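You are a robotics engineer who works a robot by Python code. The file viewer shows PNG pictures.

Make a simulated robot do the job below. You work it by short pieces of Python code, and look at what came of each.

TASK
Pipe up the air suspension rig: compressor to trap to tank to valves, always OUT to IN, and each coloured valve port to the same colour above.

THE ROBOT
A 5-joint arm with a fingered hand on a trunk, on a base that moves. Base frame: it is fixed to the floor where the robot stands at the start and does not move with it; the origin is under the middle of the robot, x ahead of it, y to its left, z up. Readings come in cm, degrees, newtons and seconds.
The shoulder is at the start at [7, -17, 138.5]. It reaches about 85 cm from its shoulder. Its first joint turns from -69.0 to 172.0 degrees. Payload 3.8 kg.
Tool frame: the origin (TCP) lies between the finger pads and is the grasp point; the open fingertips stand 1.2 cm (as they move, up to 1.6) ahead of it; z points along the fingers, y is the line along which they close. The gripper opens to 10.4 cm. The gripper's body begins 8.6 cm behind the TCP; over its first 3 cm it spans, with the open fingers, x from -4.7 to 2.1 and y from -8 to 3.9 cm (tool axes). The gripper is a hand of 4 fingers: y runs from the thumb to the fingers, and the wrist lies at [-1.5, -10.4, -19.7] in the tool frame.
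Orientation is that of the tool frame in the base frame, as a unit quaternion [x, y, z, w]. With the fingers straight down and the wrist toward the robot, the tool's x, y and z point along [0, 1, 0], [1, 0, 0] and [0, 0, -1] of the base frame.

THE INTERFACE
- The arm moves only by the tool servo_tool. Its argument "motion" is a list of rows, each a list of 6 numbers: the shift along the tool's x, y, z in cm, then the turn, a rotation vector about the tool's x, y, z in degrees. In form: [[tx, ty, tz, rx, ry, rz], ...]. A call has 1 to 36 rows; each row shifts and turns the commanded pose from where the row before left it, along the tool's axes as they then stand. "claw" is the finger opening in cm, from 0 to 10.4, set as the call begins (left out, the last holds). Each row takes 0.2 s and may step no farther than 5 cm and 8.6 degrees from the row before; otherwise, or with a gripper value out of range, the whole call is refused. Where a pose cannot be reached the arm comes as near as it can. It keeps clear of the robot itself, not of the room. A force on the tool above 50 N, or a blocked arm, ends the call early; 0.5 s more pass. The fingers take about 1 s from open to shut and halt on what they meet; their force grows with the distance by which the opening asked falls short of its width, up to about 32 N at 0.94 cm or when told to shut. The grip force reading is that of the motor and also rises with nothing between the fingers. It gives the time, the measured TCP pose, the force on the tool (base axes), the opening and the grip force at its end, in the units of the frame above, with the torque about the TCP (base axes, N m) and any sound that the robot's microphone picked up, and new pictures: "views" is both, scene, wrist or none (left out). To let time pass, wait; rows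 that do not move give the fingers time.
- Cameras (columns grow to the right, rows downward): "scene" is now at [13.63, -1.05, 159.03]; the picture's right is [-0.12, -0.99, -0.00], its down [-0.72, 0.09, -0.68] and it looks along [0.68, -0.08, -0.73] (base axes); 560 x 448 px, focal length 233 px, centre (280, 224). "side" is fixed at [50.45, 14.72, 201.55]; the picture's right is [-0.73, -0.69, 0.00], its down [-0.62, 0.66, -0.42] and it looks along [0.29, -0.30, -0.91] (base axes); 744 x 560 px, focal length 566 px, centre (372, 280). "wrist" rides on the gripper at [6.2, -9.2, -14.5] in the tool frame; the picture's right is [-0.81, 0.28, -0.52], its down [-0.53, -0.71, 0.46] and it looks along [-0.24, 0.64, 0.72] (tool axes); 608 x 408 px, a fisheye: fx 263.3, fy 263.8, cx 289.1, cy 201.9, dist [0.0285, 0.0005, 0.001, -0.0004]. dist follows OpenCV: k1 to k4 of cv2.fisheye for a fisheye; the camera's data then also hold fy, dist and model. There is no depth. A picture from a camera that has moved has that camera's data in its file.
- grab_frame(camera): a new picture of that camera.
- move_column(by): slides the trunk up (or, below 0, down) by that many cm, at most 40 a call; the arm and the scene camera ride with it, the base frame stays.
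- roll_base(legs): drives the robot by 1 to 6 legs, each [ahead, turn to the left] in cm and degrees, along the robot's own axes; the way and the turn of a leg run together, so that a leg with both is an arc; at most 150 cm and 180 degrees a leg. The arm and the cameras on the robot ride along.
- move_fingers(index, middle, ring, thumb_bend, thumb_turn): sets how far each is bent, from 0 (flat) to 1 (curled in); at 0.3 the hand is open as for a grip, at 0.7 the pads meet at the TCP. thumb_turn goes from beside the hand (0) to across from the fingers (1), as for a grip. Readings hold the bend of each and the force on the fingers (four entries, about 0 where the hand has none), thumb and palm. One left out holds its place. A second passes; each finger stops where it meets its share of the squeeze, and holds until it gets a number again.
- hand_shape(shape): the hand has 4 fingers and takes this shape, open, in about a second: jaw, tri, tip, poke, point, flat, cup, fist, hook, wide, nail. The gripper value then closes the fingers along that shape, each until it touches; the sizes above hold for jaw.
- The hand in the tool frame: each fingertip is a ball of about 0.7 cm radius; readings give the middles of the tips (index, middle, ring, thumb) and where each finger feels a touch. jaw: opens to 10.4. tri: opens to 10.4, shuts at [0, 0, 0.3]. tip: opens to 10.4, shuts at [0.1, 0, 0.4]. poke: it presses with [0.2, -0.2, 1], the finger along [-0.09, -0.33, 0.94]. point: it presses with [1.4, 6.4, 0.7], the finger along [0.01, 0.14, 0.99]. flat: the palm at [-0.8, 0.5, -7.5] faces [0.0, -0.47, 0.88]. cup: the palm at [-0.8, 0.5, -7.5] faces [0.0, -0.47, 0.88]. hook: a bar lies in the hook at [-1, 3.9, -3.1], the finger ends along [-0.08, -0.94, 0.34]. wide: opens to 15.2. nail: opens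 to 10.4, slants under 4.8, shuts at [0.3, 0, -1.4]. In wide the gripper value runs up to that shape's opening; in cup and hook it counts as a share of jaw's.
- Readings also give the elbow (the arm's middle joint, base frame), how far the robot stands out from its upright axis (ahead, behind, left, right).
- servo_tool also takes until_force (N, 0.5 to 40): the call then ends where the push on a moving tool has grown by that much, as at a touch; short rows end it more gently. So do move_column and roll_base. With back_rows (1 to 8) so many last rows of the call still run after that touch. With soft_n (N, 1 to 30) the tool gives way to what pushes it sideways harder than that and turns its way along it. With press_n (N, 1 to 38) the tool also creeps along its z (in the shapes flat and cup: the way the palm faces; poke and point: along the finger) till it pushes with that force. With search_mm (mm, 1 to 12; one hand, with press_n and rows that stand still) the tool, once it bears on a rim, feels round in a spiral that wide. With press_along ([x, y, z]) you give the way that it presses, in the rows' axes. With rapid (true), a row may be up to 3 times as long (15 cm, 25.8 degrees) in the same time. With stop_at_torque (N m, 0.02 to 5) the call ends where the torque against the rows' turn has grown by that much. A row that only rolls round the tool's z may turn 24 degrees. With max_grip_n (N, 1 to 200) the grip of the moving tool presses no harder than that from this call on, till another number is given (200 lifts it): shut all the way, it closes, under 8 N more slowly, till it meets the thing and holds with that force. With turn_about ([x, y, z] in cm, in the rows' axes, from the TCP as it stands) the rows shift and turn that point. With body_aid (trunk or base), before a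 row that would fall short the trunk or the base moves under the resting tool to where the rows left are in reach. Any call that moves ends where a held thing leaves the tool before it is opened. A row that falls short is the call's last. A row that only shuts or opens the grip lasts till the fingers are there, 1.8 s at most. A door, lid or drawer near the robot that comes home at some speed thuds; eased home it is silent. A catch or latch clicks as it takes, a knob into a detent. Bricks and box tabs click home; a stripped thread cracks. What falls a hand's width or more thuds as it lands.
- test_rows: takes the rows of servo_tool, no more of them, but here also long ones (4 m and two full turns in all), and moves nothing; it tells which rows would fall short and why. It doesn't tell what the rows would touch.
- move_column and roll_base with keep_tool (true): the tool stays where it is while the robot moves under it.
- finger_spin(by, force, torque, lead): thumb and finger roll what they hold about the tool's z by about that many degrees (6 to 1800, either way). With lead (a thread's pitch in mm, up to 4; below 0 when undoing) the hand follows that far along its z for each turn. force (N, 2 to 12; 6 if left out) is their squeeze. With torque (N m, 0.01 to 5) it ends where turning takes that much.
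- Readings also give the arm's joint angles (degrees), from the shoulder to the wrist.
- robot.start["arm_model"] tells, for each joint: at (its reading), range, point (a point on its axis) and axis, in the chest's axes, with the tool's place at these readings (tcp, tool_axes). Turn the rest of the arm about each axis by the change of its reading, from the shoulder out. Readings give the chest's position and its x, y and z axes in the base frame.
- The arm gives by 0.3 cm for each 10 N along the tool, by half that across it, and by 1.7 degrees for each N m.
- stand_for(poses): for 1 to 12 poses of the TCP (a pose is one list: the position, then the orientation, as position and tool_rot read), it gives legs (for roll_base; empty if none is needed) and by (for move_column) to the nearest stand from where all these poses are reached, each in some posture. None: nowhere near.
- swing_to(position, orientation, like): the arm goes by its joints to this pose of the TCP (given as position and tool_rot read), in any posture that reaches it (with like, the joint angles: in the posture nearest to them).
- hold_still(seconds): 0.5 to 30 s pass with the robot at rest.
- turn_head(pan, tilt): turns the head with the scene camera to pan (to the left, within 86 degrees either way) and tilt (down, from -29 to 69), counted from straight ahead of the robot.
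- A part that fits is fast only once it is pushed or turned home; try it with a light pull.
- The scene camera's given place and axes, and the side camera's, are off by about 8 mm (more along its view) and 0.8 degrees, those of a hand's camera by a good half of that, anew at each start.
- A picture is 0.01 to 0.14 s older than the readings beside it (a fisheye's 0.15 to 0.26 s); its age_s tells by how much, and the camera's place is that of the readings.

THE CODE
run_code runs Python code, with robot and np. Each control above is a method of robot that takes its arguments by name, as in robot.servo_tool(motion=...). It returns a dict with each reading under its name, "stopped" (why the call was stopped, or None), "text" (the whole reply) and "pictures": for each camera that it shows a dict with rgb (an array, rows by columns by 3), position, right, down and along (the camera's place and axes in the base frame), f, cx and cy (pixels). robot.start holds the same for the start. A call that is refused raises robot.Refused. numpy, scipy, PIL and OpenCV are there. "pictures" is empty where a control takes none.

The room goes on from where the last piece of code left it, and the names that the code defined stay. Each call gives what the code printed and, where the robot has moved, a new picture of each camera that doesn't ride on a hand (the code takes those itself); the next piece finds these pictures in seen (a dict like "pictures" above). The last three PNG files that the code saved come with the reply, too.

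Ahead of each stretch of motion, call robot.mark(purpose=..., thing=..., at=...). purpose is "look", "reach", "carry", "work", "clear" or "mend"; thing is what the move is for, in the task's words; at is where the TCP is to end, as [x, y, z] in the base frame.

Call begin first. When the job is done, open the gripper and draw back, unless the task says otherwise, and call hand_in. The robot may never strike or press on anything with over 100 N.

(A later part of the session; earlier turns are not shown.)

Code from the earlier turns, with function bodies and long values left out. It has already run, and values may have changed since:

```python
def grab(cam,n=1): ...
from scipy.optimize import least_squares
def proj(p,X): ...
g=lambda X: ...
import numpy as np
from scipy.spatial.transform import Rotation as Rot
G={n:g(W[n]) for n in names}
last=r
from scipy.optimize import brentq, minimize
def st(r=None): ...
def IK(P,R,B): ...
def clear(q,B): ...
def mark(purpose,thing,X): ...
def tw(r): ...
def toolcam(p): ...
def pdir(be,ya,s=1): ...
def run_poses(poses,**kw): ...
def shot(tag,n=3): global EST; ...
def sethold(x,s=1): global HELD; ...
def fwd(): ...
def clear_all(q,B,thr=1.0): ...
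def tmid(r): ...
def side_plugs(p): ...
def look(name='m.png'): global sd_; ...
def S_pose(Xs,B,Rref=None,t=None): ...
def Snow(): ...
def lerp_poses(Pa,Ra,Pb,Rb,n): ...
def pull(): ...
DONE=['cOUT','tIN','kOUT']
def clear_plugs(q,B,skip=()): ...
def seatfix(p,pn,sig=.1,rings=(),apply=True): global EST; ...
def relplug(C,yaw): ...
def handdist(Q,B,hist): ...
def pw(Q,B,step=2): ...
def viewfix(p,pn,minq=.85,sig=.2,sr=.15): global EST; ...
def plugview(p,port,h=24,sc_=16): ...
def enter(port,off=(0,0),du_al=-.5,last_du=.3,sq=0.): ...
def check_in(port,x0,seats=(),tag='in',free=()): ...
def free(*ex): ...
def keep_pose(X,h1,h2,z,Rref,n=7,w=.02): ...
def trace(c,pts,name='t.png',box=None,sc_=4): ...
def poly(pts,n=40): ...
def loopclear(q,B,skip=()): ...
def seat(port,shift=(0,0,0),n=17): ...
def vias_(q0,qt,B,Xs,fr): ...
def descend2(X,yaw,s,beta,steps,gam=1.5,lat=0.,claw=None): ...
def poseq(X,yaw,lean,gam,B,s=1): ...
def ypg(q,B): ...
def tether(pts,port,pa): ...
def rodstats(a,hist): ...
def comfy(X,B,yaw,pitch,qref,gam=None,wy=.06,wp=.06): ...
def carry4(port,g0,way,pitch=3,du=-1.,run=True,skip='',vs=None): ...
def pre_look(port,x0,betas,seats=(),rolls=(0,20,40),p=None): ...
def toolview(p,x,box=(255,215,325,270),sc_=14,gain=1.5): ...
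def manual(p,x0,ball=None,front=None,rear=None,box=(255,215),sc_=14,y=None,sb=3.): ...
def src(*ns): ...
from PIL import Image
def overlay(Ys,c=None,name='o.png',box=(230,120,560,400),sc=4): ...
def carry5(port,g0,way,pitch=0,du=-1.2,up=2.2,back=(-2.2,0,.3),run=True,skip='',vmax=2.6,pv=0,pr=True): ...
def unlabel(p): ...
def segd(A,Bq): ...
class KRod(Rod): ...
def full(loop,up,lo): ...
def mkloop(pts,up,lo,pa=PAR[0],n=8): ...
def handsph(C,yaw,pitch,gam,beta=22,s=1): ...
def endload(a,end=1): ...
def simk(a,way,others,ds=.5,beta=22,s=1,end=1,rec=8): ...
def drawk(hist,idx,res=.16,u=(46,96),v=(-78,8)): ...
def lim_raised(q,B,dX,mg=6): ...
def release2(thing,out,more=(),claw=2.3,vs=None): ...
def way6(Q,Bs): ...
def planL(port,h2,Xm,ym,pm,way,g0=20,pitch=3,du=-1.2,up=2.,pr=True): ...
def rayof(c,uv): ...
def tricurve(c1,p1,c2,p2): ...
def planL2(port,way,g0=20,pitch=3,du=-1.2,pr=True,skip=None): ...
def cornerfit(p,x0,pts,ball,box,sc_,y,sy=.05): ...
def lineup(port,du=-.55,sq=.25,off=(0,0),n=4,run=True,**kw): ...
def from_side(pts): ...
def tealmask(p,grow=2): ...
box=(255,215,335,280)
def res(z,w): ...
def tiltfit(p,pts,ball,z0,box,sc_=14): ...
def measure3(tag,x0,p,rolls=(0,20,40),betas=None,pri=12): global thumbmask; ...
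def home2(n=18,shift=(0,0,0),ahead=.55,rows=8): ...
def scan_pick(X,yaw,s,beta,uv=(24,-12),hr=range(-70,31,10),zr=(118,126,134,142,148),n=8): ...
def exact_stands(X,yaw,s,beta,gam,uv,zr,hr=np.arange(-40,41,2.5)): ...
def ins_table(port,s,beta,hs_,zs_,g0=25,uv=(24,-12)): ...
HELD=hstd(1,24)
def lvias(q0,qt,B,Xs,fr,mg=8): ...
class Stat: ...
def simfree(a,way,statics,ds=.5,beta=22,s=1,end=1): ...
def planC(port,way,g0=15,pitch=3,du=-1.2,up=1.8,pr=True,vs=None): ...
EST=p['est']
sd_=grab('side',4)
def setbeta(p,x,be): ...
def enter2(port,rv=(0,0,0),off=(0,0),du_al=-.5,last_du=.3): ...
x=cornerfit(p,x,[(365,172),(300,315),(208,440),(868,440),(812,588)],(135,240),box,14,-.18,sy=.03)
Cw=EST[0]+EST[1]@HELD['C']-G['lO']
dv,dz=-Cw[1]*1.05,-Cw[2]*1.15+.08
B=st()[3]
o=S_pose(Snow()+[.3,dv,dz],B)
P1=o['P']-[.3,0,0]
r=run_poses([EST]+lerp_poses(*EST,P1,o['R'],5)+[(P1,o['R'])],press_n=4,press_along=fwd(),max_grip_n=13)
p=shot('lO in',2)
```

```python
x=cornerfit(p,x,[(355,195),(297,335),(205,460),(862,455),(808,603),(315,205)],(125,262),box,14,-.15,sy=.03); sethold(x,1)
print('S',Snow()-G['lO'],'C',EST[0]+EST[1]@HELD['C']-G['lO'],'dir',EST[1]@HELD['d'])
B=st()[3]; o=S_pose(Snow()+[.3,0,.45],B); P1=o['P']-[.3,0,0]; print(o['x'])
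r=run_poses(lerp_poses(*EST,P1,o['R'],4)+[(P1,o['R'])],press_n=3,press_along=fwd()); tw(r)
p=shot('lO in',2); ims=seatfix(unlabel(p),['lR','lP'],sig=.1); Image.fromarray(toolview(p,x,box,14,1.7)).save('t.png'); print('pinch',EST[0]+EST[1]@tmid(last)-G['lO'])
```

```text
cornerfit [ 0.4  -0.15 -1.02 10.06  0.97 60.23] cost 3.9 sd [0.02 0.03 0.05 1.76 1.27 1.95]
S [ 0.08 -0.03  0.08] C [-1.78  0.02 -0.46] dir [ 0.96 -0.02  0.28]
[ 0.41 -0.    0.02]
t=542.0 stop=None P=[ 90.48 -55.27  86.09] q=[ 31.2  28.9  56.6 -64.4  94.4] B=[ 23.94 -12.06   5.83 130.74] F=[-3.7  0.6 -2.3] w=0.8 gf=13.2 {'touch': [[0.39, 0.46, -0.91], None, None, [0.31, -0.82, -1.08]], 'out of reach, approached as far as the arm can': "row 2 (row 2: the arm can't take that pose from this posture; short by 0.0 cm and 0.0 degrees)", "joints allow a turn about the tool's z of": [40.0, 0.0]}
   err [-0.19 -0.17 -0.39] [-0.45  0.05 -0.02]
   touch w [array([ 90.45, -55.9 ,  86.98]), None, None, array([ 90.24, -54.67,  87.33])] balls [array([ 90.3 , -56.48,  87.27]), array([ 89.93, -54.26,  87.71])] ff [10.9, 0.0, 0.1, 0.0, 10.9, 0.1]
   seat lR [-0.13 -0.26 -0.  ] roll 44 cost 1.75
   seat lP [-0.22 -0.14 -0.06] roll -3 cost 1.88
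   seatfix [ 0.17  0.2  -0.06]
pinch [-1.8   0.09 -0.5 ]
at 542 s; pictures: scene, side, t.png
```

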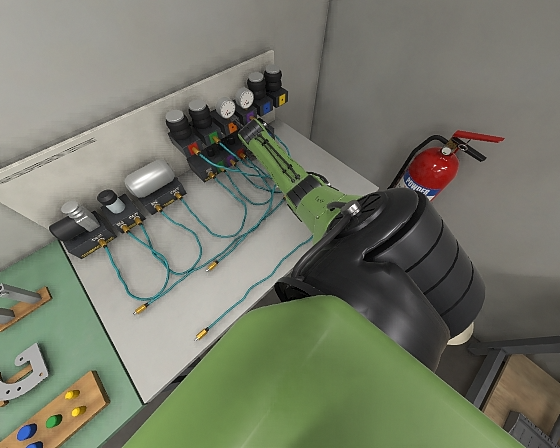

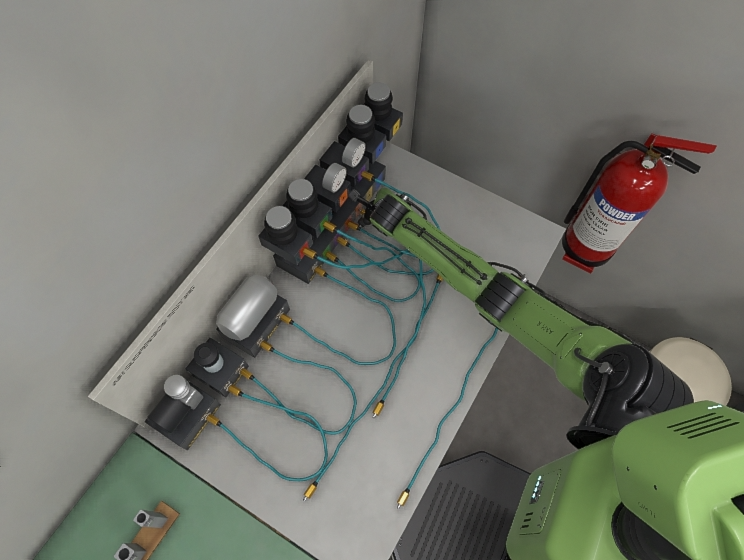

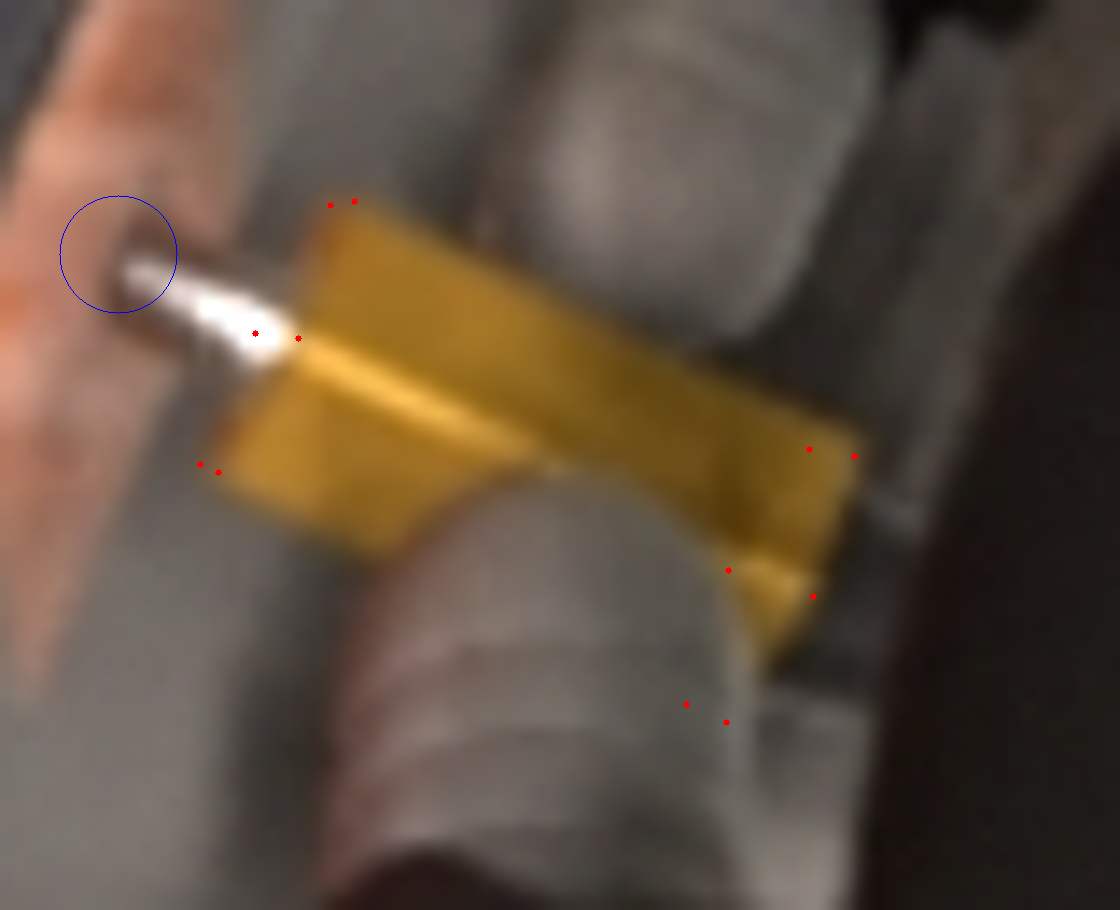

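```python
def probe(dX=(0,0,0),rng=np.arange(-3,3.01,.25),pr=True):
    """rolls about the rig's u axis (through the TCP) that the arm accepts after the shift dX"""
    R=EST[1]; ok=[]
    for a in rng:
        t=robot.test_rows(motion=[[float(v) for v in np.r_[R.T@np.array(dX,float),R.T@[a,0,0]]]])['text']; ok.append(t.startswith('every row'))
    ok=np.array(ok); 
    if pr: print(dX,'ok from',rng[ok].min() if ok.any() else None,'to',rng[ok].max() if ok.any() else None,''.join('x' if k else '.' for k in ok))
    return (rng[ok].min()+rng[ok].max())/2 if ok.any() else None
probe(); probe((0,0,.45)); probe((.8,0,.45))
P,R=st()[:2]; B=st()[3]
for dX in ((0,0,0),(0,0,.45),(.8,0,.45)):
    print(dX,brentq(lambda a:IK(P+dX,Rot.from_rotvec([np.radians(a),0,0]).as_matrix()@R,B)[1],-5,5))
```

```text
(0, 0, 0) ok from -3.0 to 2.25 xxxxxxxxxxxxxxxxxxxxxx...
(0, 0, 0.45) ok from -3.0 to 0.25 xxxxxxxxxxxxxx...........
(0.8, 0, 0.45) ok from -1.75 to 1.0 .....xxxxxxxxxxxx........
(0, 0, 0) 0.15059284875349213
(0, 0, 0.45) -0.034117856856832045
(0.8, 0, 0.45) 0.5996922249146394
at 542 s; pictures: scene, side
```

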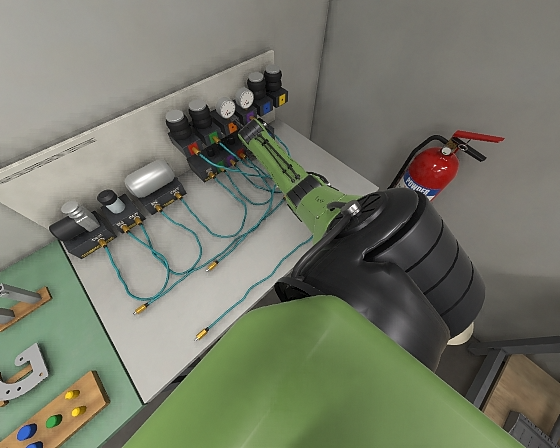

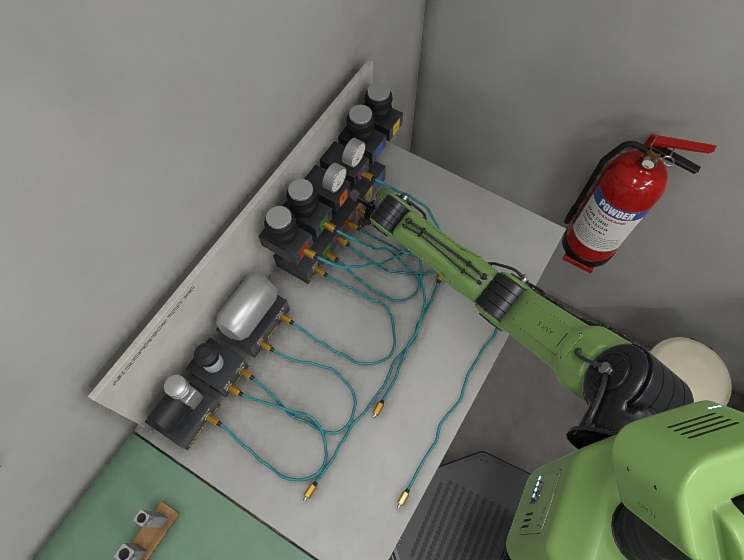

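```python
def press_move(dX,roll,n,rows=5,k=4,**kw):
    P1=EST[0]+dX; R1=Rot.from_rotvec([np.radians(roll),0,0]).as_matrix()@EST[1]; Pa=EST[0]+np.array(dX)/k
    ps=[(Pa,R1)]+(lerp_poses(Pa,R1,P1,R1,k-1) if k>1 else [])+[(P1,R1)]*(rows-k)
    r=run_poses(ps,press_n=n,press_along=fwd(),**kw); tw(r); print('   torque',g(r['wrist_torque'])); return r
r=press_move(np.array([0,-.02,.45]),-1.0,3)
p=shot('lO in',2); ims=seatfix(unlabel(p),['lR','lP'],sig=.1); Image.fromarray(toolview(p,x,box,14,1.7)).save('t.png'); print('pinch',EST[0]+EST[1]@tmid(last)-G['lO'])
```

```text
t=543.5 stop=None P=[ 90.56 -55.21  86.56] q=[ 31.2  29.1  57.5 -65.3  94.4] B=[ 23.97 -12.06   5.84 130.74] F=[-2.3 -0.1 -3.6] w=0.79 gf=12.7 {'touch': [[0.63, 0.57, -0.82], None, None, [0.48, -0.85, -0.86]], "joints allow a turn about the tool's z of": [30.0, -10.0]}
   err [-0.13 -0.12  0.08] [ 0.84 -0.05 -0.15]
   touch w [array([ 90.79, -55.95,  87.46]), None, None, array([ 90.57, -54.56,  87.68])] balls [array([ 90.38, -56.43,  87.74]), array([ 90.01, -54.2 ,  88.18])] ff [13.6, 0.1, 0.1, 0.1, 11.8, 0.0]
   torque [-0.01  0.05  0.01]
   seat lR [-0.05 -0.17  0.  ] roll -15 cost 2.16
   seat lP [-0.15 -0.06 -0.03] roll -3 cost 2.07
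   seatfix [ 0.1   0.11 -0.06]
pinch [-1.52  0.03 -0.09]
at 543 s; pictures: scene, side, t.png
```

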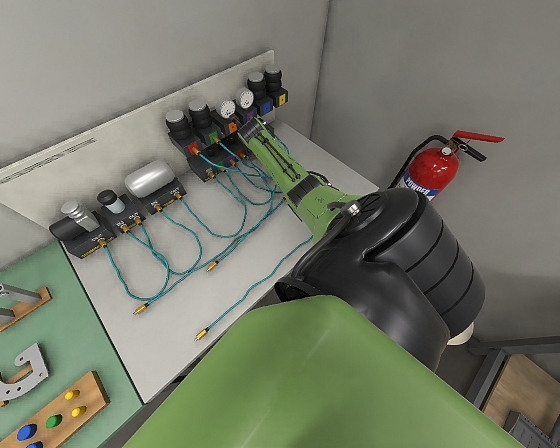

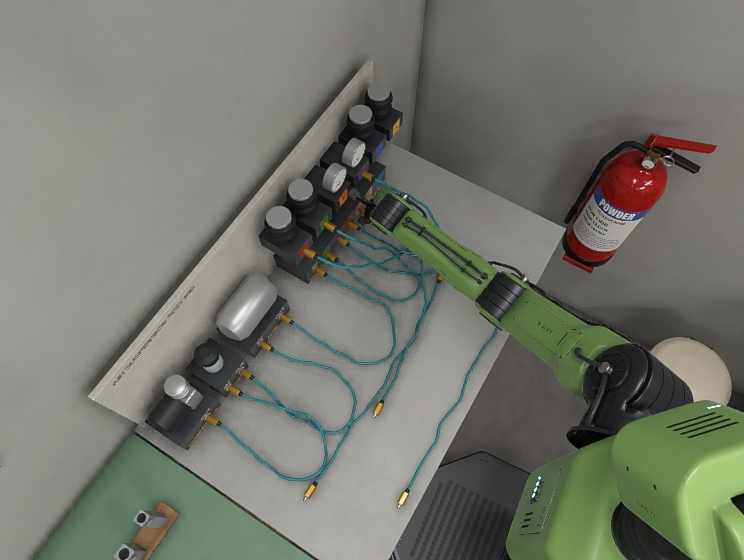

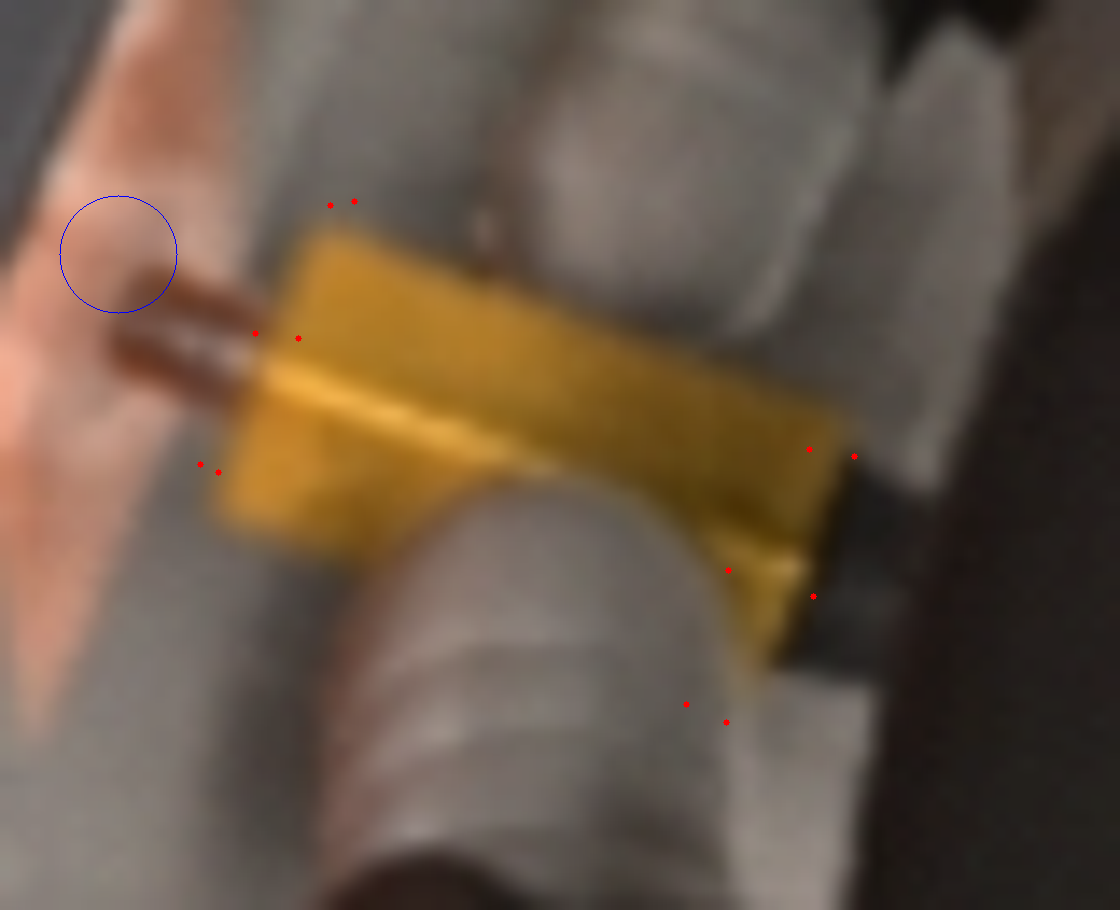

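```python
x=cornerfit(p,[.45,-.15,-1.0,24,0,0],[(320,222),(258,368),(215,520),(850,420),(805,570)],(115,315),box,14,-.15,sy=.03); sethold(x,1)
print('S',Snow()-G['lO'],'C',EST[0]+EST[1]@HELD['C']-G['lO'],'dir',EST[1]@HELD['d'],last['fingertips'])
Image.fromarray(toolview(p,x,box,14,1.7)).save('t.png')
ro=probe((.9,0,.0)); print(ro); print(clear_all(S_pose(G['lO']+[.75,0,0],st()[3])['q'],st()[3],.8))
```

```text
cornerfit [ 0.33 -0.15 -1.04 25.22  2.17 -3.87] cost 1.5 sd [0.03 0.03 0.05 1.84 1.15 2.2 ]
S [0.14 0.02 0.03] C [-1.8   0.02 -0.01] dir [1.   0.   0.02] [[0.41, 0.97, -1.34], [-0.97, -0.14, -5.9], [-2.68, -0.3, -6.62], [0.18, -1.31, -1.48]]
(0.9, 0, 0.0) ok from -0.5 to 2.0 ..........xxxxxxxxxxx....
0.75
[(1, 9, 0.75), (2, 9, 0.4), (17, 13, 0.43)]
at 543 s; pictures: scene, side, t.png
```

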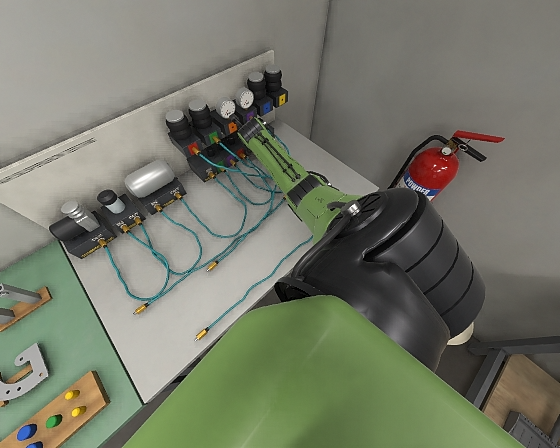

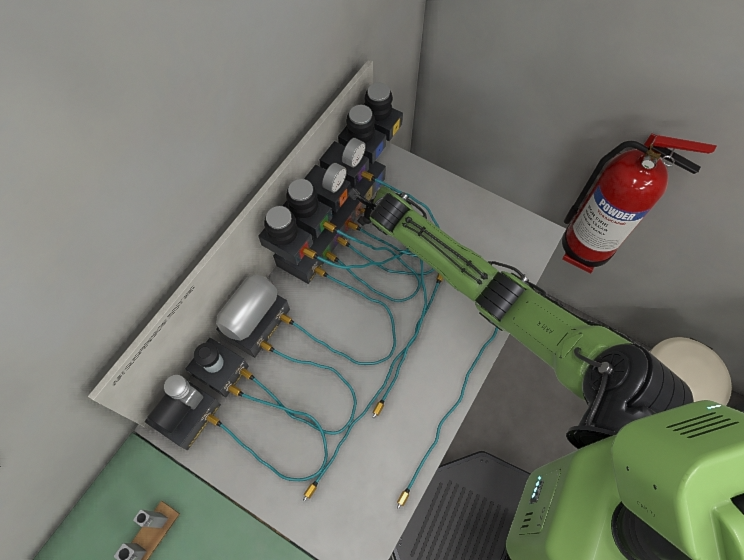

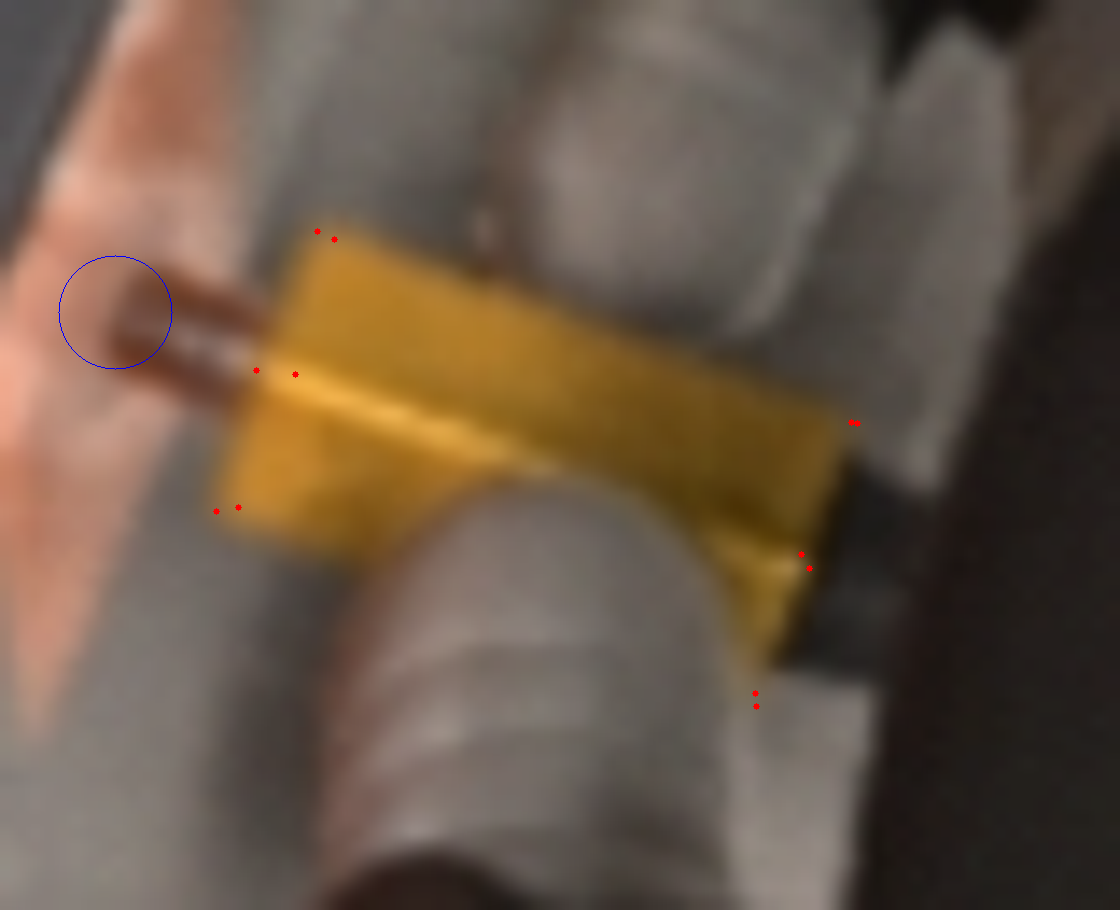

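```python
r=press_move(np.array([0,0,-.04]),.6,17,rows=10,k=2,max_grip_n=22)
if r.get('heard')=='snap': r=pull(); tw(r); print('SNAPPED')
p=shot('lO in',2); Image.fromarray(toolview(p,x,box,14,1.7)).save('t.png')
```

```text
t=545.6 stop=None P=[ 91.47 -55.44  86.63] q=[ 34.2  28.5  52.6 -63.1  93.1] B=[ 23.73 -12.05   5.82 130.68] F=[-14.7   2.5  -0.9] w=0.82 gf=21.6 {'mean force': [-11.52, -1.33, -2.22], 'touch': [[0.52, 0.53, -0.92], None, None, [0.49, -0.94, -0.91]], "joints allow a turn about the tool's z of": [0.0, -10.0], 'heard': 'snap'}
   err [ 0.76 -0.33  0.17] [0.33 0.08 0.21]
   touch w [array([ 91.56, -56.16,  87.56]), None, None, array([ 91.47, -54.72,  87.83])] balls [array([ 91.2 , -56.75,  87.75]), array([ 90.93, -54.4 ,  88.34])] ff [21.5, 0.1, 0.0, 0.0, 20.7, 0.0]
   torque [ 0.03 -0.09  0.  ]
t=547.4 stop=None P=[ 91.07 -55.21  86.56] q=[ 31.9  28.9  56.8 -65.1  94.3] B=[ 24.23 -12.14   5.85 130.67] F=[ 4.9  2.5 -4. ] w=0.59 gf=22.3 {'mean force': [1.73, 2.62, -3.95], 'touch': [[0.62, 0.59, -0.71], None, None, [0.81, -0.88, -0.9]], "joints allow a turn about the tool's z of": [30.0, 0.0]}
   pull: moved -0.4 F [ 2.2  2.2 -4. ]
   touch w [array([ 91.34, -55.95,  87.35]), None, None, array([ 91.36, -54.55,  87.87])] balls [array([ 90.8 , -56.47,  87.71]), array([ 90.94, -54.18,  88.27])] ff [17.4, 0.0, 0.0, 0.1, 20.1, 0.0]
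SNAPPED
at 547 s; pictures: scene, side, t.png
```

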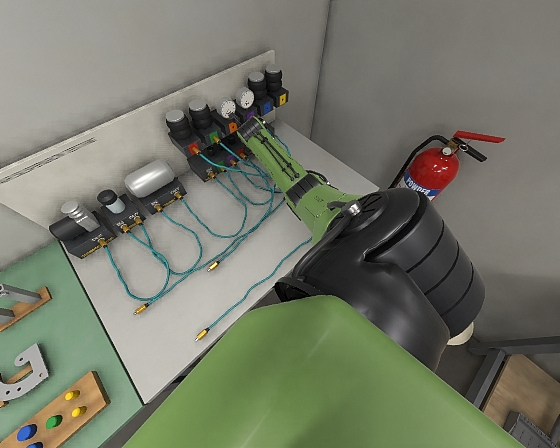

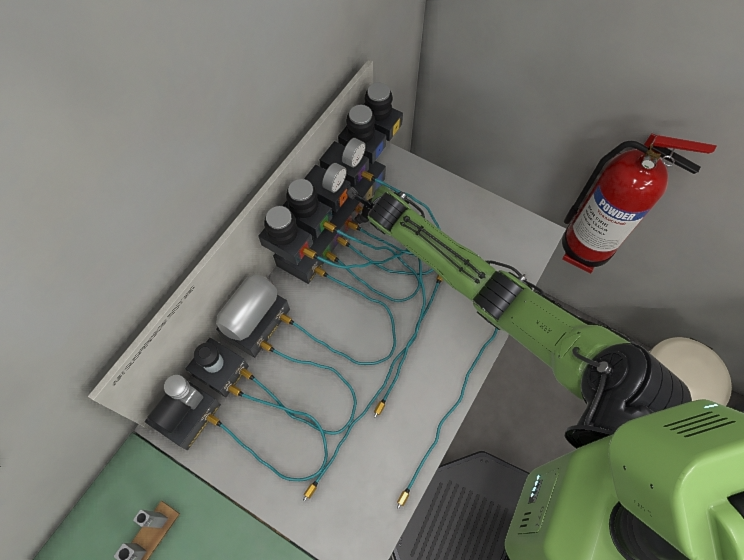

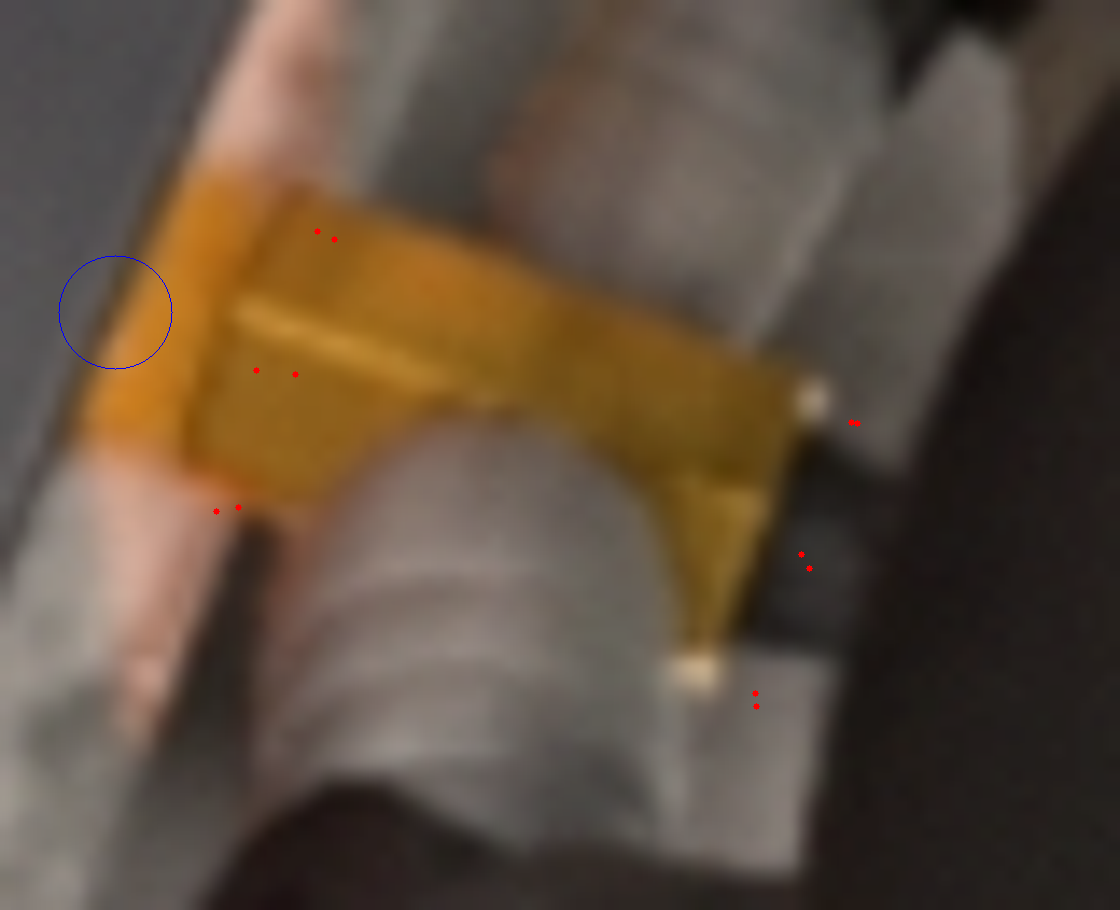

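```python
DONE.append('lO'); look()
sp=side_plugs(sd_); L5=min(sp,key=lambda a:np.linalg.norm(np.array(a[0])-[64,-18])); print(L5)
scan_pick(L5[0],L5[1],1,24,hr=range(16,56,4),zr=(126,130.7,136,142,147),n=10)
ins_table('uO',1,18,(16,22,28,34),(130.7,140),g0=-5)
```

```text
[([91.49, 1.6], 1.0, 88), ([91.46, -5.5], 0.0, 90), ([67.06, 2.42], 87.0, 101), ([63.98, -18.23], 96.0, 85), ([51.18, -6.02], 98.0, 45)]
([63.98, -18.23], 96.0, 85)
   (np.float64(0.1), 36, 130.7, array([ 0.7,  0.1, -0.3]), array([-49.,  50., 128., -38.,  88.]), 15.2, 47)
   (np.float64(0.1), 44, 147, array([0.8, 0.1, 0.2]), array([-39.,  27.,  91., -12.,  71.]), 17.0, 26)
   (np.float64(0.3), 40, 142, array([-1.6, -0.1, -0.2]), array([-41.,  30., 105., -23.,  72.]), 16.1, 29)
   (np.float64(1.5), 40, 147, array([-3.3, -0.2, -0.8]), array([-36.,  24.,  93., -17.,  67.]), 16.7, 24)
   (np.float64(1.6), 40, 136, array([ 3.4,  0.4, -0.1]), array([-48.,  43., 117., -28.,  82.]), 16.0, 40)
   (np.float64(2.3), 44, 142, array([4.2, 0.4, 0.5]), array([-45.,  35., 103., -17.,  76.]), 16.7, 33)
   (np.float64(2.6), 32, 126, array([-0.8, -0.5,  2.8]), array([-49.,  59., 135., -41.,  96.]), 14.2, 56)
   (np.float64(2.6), 36, 136, array([-4.4, -0.4, -0.2]), array([-43.,  35., 118., -35.,  76.]), 15.0, 33)
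   (np.float64(4.1), 48, 147, array([5.5, 0.4, 1. ]), array([-42.,  30.,  89.,  -7.,  74.]), 17.3, 29)
   (np.float64(5.1), 36, 142, array([-6.2, -0.5, -1.2]), array([-38.,  26., 106., -28.,  67.]), 15.7, 25)
   uO 130.7 16 gam 3.5 [ 30.  39.  80. -99.  96.] body 51 [] (1.66, 'uP') 12.9 (2.0, 'P', 1)
   uO 130.7 22 gam -4.6 [  21.   47.   84. -100.  102.] body 56 [] (2.0, 'uG') 13.1 (2.2, 'G', 9)
   uO 130.7 28 gam -13.8 [  10.   55.   87. -101.  110.] body 64 [] (1.76, 'uG') 12.9 (2.0, 'G', 36)
   uO 130.7 34 gam -24.0 [  -2.   62.   87. -102.  119.] body 72 [(17, 12, 0.01)] (1.32, 'uG') 12.2 (1.6, 'G', 38)
   uO 140 16 gam 6.3 [ 26.  36.  69. -85. 100.] body 46 [] (1.42, 'uP') 14.0 (1.8, 'P', 1)
   uO 140 22 gam -0.3 [ 18.  42.  73. -86. 106.] body 51 [] (1.98, 'uP') 14.0 (2.4, 'P', 1)
   uO 140 28 gam -7.6 [  9.  48.  75. -88. 114.] body 58 [] (1.94, 'uG') 14.0 (2.2, 'G', 9)
   uO 140 34 gam -15.3 [ -1.  54.  76. -89. 122.] body 64 [] (1.71, 'uG') 13.4 (2.0, 'G', 36)
at 547 s; pictures: m.png
```

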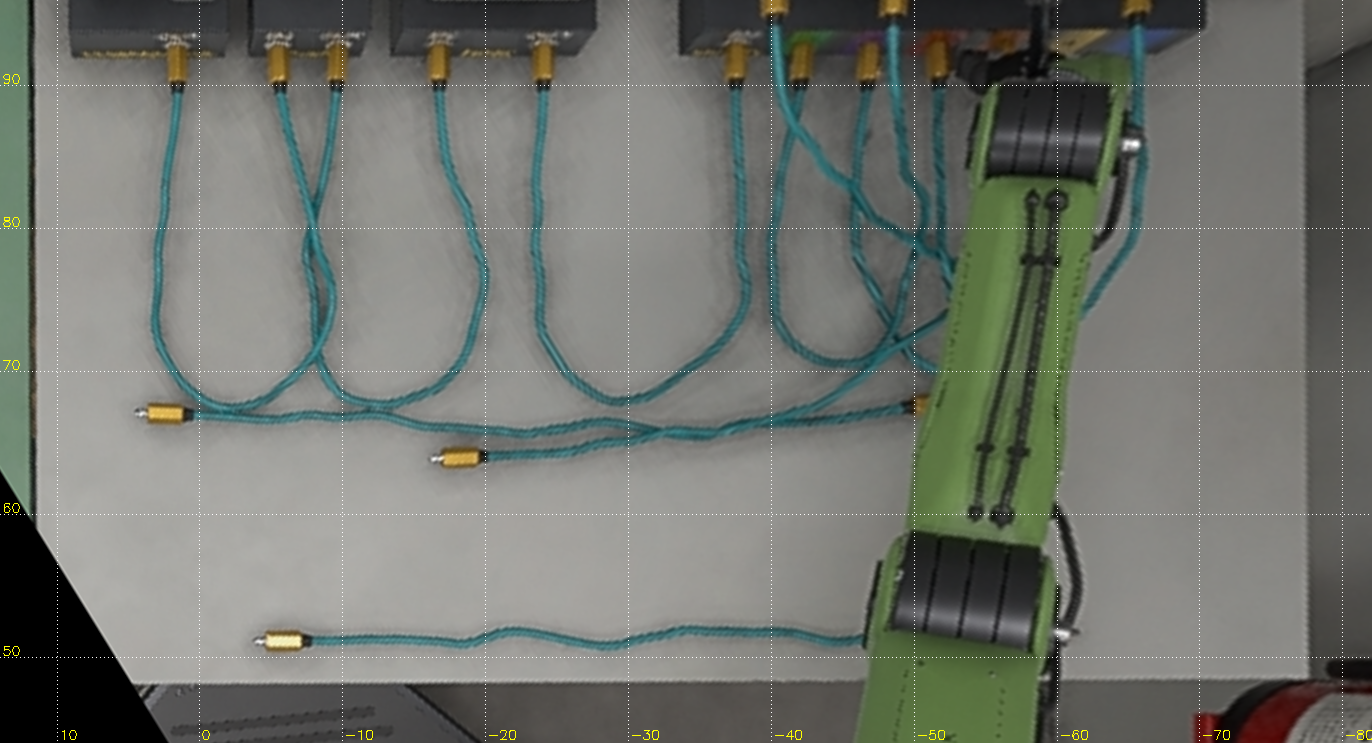

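```python
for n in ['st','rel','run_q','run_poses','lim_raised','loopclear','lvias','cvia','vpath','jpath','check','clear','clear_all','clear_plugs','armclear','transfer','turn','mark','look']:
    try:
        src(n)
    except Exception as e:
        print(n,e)
st()
```

```text
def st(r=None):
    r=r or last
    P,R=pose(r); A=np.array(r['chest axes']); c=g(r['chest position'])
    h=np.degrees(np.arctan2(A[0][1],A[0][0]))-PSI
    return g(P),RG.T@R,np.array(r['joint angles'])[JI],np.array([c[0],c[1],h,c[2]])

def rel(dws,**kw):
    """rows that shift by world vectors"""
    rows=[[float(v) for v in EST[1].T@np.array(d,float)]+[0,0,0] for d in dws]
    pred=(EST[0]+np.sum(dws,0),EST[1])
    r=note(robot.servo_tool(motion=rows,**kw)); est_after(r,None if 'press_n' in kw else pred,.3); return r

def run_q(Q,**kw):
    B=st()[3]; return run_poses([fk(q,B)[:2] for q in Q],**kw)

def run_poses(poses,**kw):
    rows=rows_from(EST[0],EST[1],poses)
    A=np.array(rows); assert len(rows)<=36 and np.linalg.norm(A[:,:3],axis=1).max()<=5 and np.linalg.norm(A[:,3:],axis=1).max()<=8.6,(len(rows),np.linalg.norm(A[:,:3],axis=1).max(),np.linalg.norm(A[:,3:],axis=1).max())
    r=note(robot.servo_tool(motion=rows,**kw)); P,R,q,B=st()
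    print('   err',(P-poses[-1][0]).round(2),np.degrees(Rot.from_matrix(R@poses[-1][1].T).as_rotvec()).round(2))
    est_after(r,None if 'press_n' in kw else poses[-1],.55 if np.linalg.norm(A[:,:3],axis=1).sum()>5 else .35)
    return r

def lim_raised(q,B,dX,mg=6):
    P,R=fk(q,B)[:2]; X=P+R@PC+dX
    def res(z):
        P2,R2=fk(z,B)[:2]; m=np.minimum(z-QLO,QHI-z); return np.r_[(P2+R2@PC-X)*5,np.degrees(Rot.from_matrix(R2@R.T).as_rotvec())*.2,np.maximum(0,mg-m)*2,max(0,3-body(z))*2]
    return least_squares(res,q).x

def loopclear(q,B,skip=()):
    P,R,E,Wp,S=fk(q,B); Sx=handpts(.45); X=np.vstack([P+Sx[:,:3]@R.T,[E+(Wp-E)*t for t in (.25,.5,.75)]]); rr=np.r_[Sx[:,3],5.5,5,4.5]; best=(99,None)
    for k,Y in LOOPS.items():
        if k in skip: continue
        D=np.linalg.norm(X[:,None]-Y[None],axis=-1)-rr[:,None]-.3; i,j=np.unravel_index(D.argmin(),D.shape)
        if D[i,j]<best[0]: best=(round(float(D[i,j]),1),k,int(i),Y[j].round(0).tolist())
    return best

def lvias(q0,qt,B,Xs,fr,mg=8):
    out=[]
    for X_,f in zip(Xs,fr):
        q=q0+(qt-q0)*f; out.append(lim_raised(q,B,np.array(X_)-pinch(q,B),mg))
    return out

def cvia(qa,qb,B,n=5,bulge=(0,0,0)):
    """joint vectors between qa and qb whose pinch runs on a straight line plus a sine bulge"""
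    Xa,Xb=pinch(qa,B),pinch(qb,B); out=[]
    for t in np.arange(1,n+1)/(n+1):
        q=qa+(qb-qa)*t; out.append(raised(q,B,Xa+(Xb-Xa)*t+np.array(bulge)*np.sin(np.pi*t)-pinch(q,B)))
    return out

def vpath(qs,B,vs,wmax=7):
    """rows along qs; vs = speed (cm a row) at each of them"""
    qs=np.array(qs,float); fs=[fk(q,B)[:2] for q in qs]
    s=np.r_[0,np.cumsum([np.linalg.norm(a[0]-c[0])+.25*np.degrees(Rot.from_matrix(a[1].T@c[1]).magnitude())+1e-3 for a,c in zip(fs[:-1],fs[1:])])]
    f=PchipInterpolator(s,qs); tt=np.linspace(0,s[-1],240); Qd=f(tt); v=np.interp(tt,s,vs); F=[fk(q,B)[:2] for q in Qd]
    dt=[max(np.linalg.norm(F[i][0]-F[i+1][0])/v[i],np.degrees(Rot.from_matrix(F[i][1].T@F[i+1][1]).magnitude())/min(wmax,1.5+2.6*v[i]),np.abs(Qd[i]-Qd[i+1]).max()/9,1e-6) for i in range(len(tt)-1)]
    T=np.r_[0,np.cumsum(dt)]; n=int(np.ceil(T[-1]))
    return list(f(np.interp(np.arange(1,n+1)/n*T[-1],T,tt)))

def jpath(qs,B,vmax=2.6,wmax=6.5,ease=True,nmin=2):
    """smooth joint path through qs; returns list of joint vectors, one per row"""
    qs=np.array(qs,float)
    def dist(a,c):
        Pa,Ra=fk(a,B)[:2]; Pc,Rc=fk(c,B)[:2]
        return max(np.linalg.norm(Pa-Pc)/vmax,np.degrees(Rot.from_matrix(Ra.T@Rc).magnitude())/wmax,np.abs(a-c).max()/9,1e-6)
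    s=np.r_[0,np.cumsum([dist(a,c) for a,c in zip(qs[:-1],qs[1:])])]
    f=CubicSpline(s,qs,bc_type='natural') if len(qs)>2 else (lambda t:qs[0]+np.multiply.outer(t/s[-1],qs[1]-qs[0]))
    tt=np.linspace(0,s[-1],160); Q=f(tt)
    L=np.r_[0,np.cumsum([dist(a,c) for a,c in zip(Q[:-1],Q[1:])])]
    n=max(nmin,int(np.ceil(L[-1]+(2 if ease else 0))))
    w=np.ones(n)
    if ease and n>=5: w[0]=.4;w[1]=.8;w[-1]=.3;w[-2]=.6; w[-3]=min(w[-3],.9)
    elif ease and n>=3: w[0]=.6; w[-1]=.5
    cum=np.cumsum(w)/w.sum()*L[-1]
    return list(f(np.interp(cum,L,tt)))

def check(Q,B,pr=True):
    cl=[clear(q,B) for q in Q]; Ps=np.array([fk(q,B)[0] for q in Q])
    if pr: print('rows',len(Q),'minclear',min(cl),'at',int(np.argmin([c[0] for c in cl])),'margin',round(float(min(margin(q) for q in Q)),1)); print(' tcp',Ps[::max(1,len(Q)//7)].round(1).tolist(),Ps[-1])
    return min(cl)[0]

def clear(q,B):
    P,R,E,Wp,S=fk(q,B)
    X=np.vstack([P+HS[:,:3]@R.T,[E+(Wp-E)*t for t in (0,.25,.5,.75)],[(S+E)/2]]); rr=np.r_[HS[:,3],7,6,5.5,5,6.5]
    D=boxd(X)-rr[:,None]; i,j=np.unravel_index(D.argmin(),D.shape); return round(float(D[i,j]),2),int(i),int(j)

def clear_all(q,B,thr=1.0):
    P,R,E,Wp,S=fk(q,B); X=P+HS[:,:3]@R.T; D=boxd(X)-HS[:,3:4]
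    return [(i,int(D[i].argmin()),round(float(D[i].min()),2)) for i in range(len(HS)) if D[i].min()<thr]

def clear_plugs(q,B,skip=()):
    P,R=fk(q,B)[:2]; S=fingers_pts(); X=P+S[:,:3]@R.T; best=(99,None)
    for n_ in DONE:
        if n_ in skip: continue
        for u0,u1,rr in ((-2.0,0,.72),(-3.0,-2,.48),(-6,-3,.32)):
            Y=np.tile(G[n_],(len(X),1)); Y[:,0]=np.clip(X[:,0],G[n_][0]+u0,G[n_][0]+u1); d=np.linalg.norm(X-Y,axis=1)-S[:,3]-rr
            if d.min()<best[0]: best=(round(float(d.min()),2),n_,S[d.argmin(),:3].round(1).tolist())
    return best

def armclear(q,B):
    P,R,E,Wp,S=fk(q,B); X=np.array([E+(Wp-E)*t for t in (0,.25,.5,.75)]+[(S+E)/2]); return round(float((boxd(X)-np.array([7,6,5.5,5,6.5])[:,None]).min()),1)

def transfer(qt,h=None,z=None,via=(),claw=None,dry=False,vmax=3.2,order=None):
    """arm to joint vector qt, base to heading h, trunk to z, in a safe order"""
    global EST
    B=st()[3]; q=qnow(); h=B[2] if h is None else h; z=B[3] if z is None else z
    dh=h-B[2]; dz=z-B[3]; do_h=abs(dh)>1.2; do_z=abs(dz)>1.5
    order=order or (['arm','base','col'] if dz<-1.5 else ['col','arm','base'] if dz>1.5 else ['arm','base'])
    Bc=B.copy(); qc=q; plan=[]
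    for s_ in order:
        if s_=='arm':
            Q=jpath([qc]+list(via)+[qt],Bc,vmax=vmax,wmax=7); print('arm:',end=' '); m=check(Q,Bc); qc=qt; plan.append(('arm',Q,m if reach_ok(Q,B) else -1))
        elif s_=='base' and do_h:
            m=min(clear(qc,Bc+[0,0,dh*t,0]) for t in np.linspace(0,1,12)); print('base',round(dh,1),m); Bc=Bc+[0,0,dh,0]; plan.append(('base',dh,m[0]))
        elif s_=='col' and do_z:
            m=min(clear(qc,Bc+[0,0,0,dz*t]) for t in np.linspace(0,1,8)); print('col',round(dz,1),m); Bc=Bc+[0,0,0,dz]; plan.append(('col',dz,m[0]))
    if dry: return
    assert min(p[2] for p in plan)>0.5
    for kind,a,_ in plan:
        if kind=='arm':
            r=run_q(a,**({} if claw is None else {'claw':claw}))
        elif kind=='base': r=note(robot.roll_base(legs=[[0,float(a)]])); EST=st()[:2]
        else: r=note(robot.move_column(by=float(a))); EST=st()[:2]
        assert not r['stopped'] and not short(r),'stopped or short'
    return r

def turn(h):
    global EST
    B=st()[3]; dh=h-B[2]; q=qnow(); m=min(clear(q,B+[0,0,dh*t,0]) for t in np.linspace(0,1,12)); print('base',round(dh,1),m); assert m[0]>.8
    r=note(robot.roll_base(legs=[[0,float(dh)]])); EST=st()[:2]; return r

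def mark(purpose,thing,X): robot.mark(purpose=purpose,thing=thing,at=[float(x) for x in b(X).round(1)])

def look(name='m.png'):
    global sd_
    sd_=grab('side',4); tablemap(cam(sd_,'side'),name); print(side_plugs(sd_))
at 547 s; pictures: none, as the robot has not moved
```

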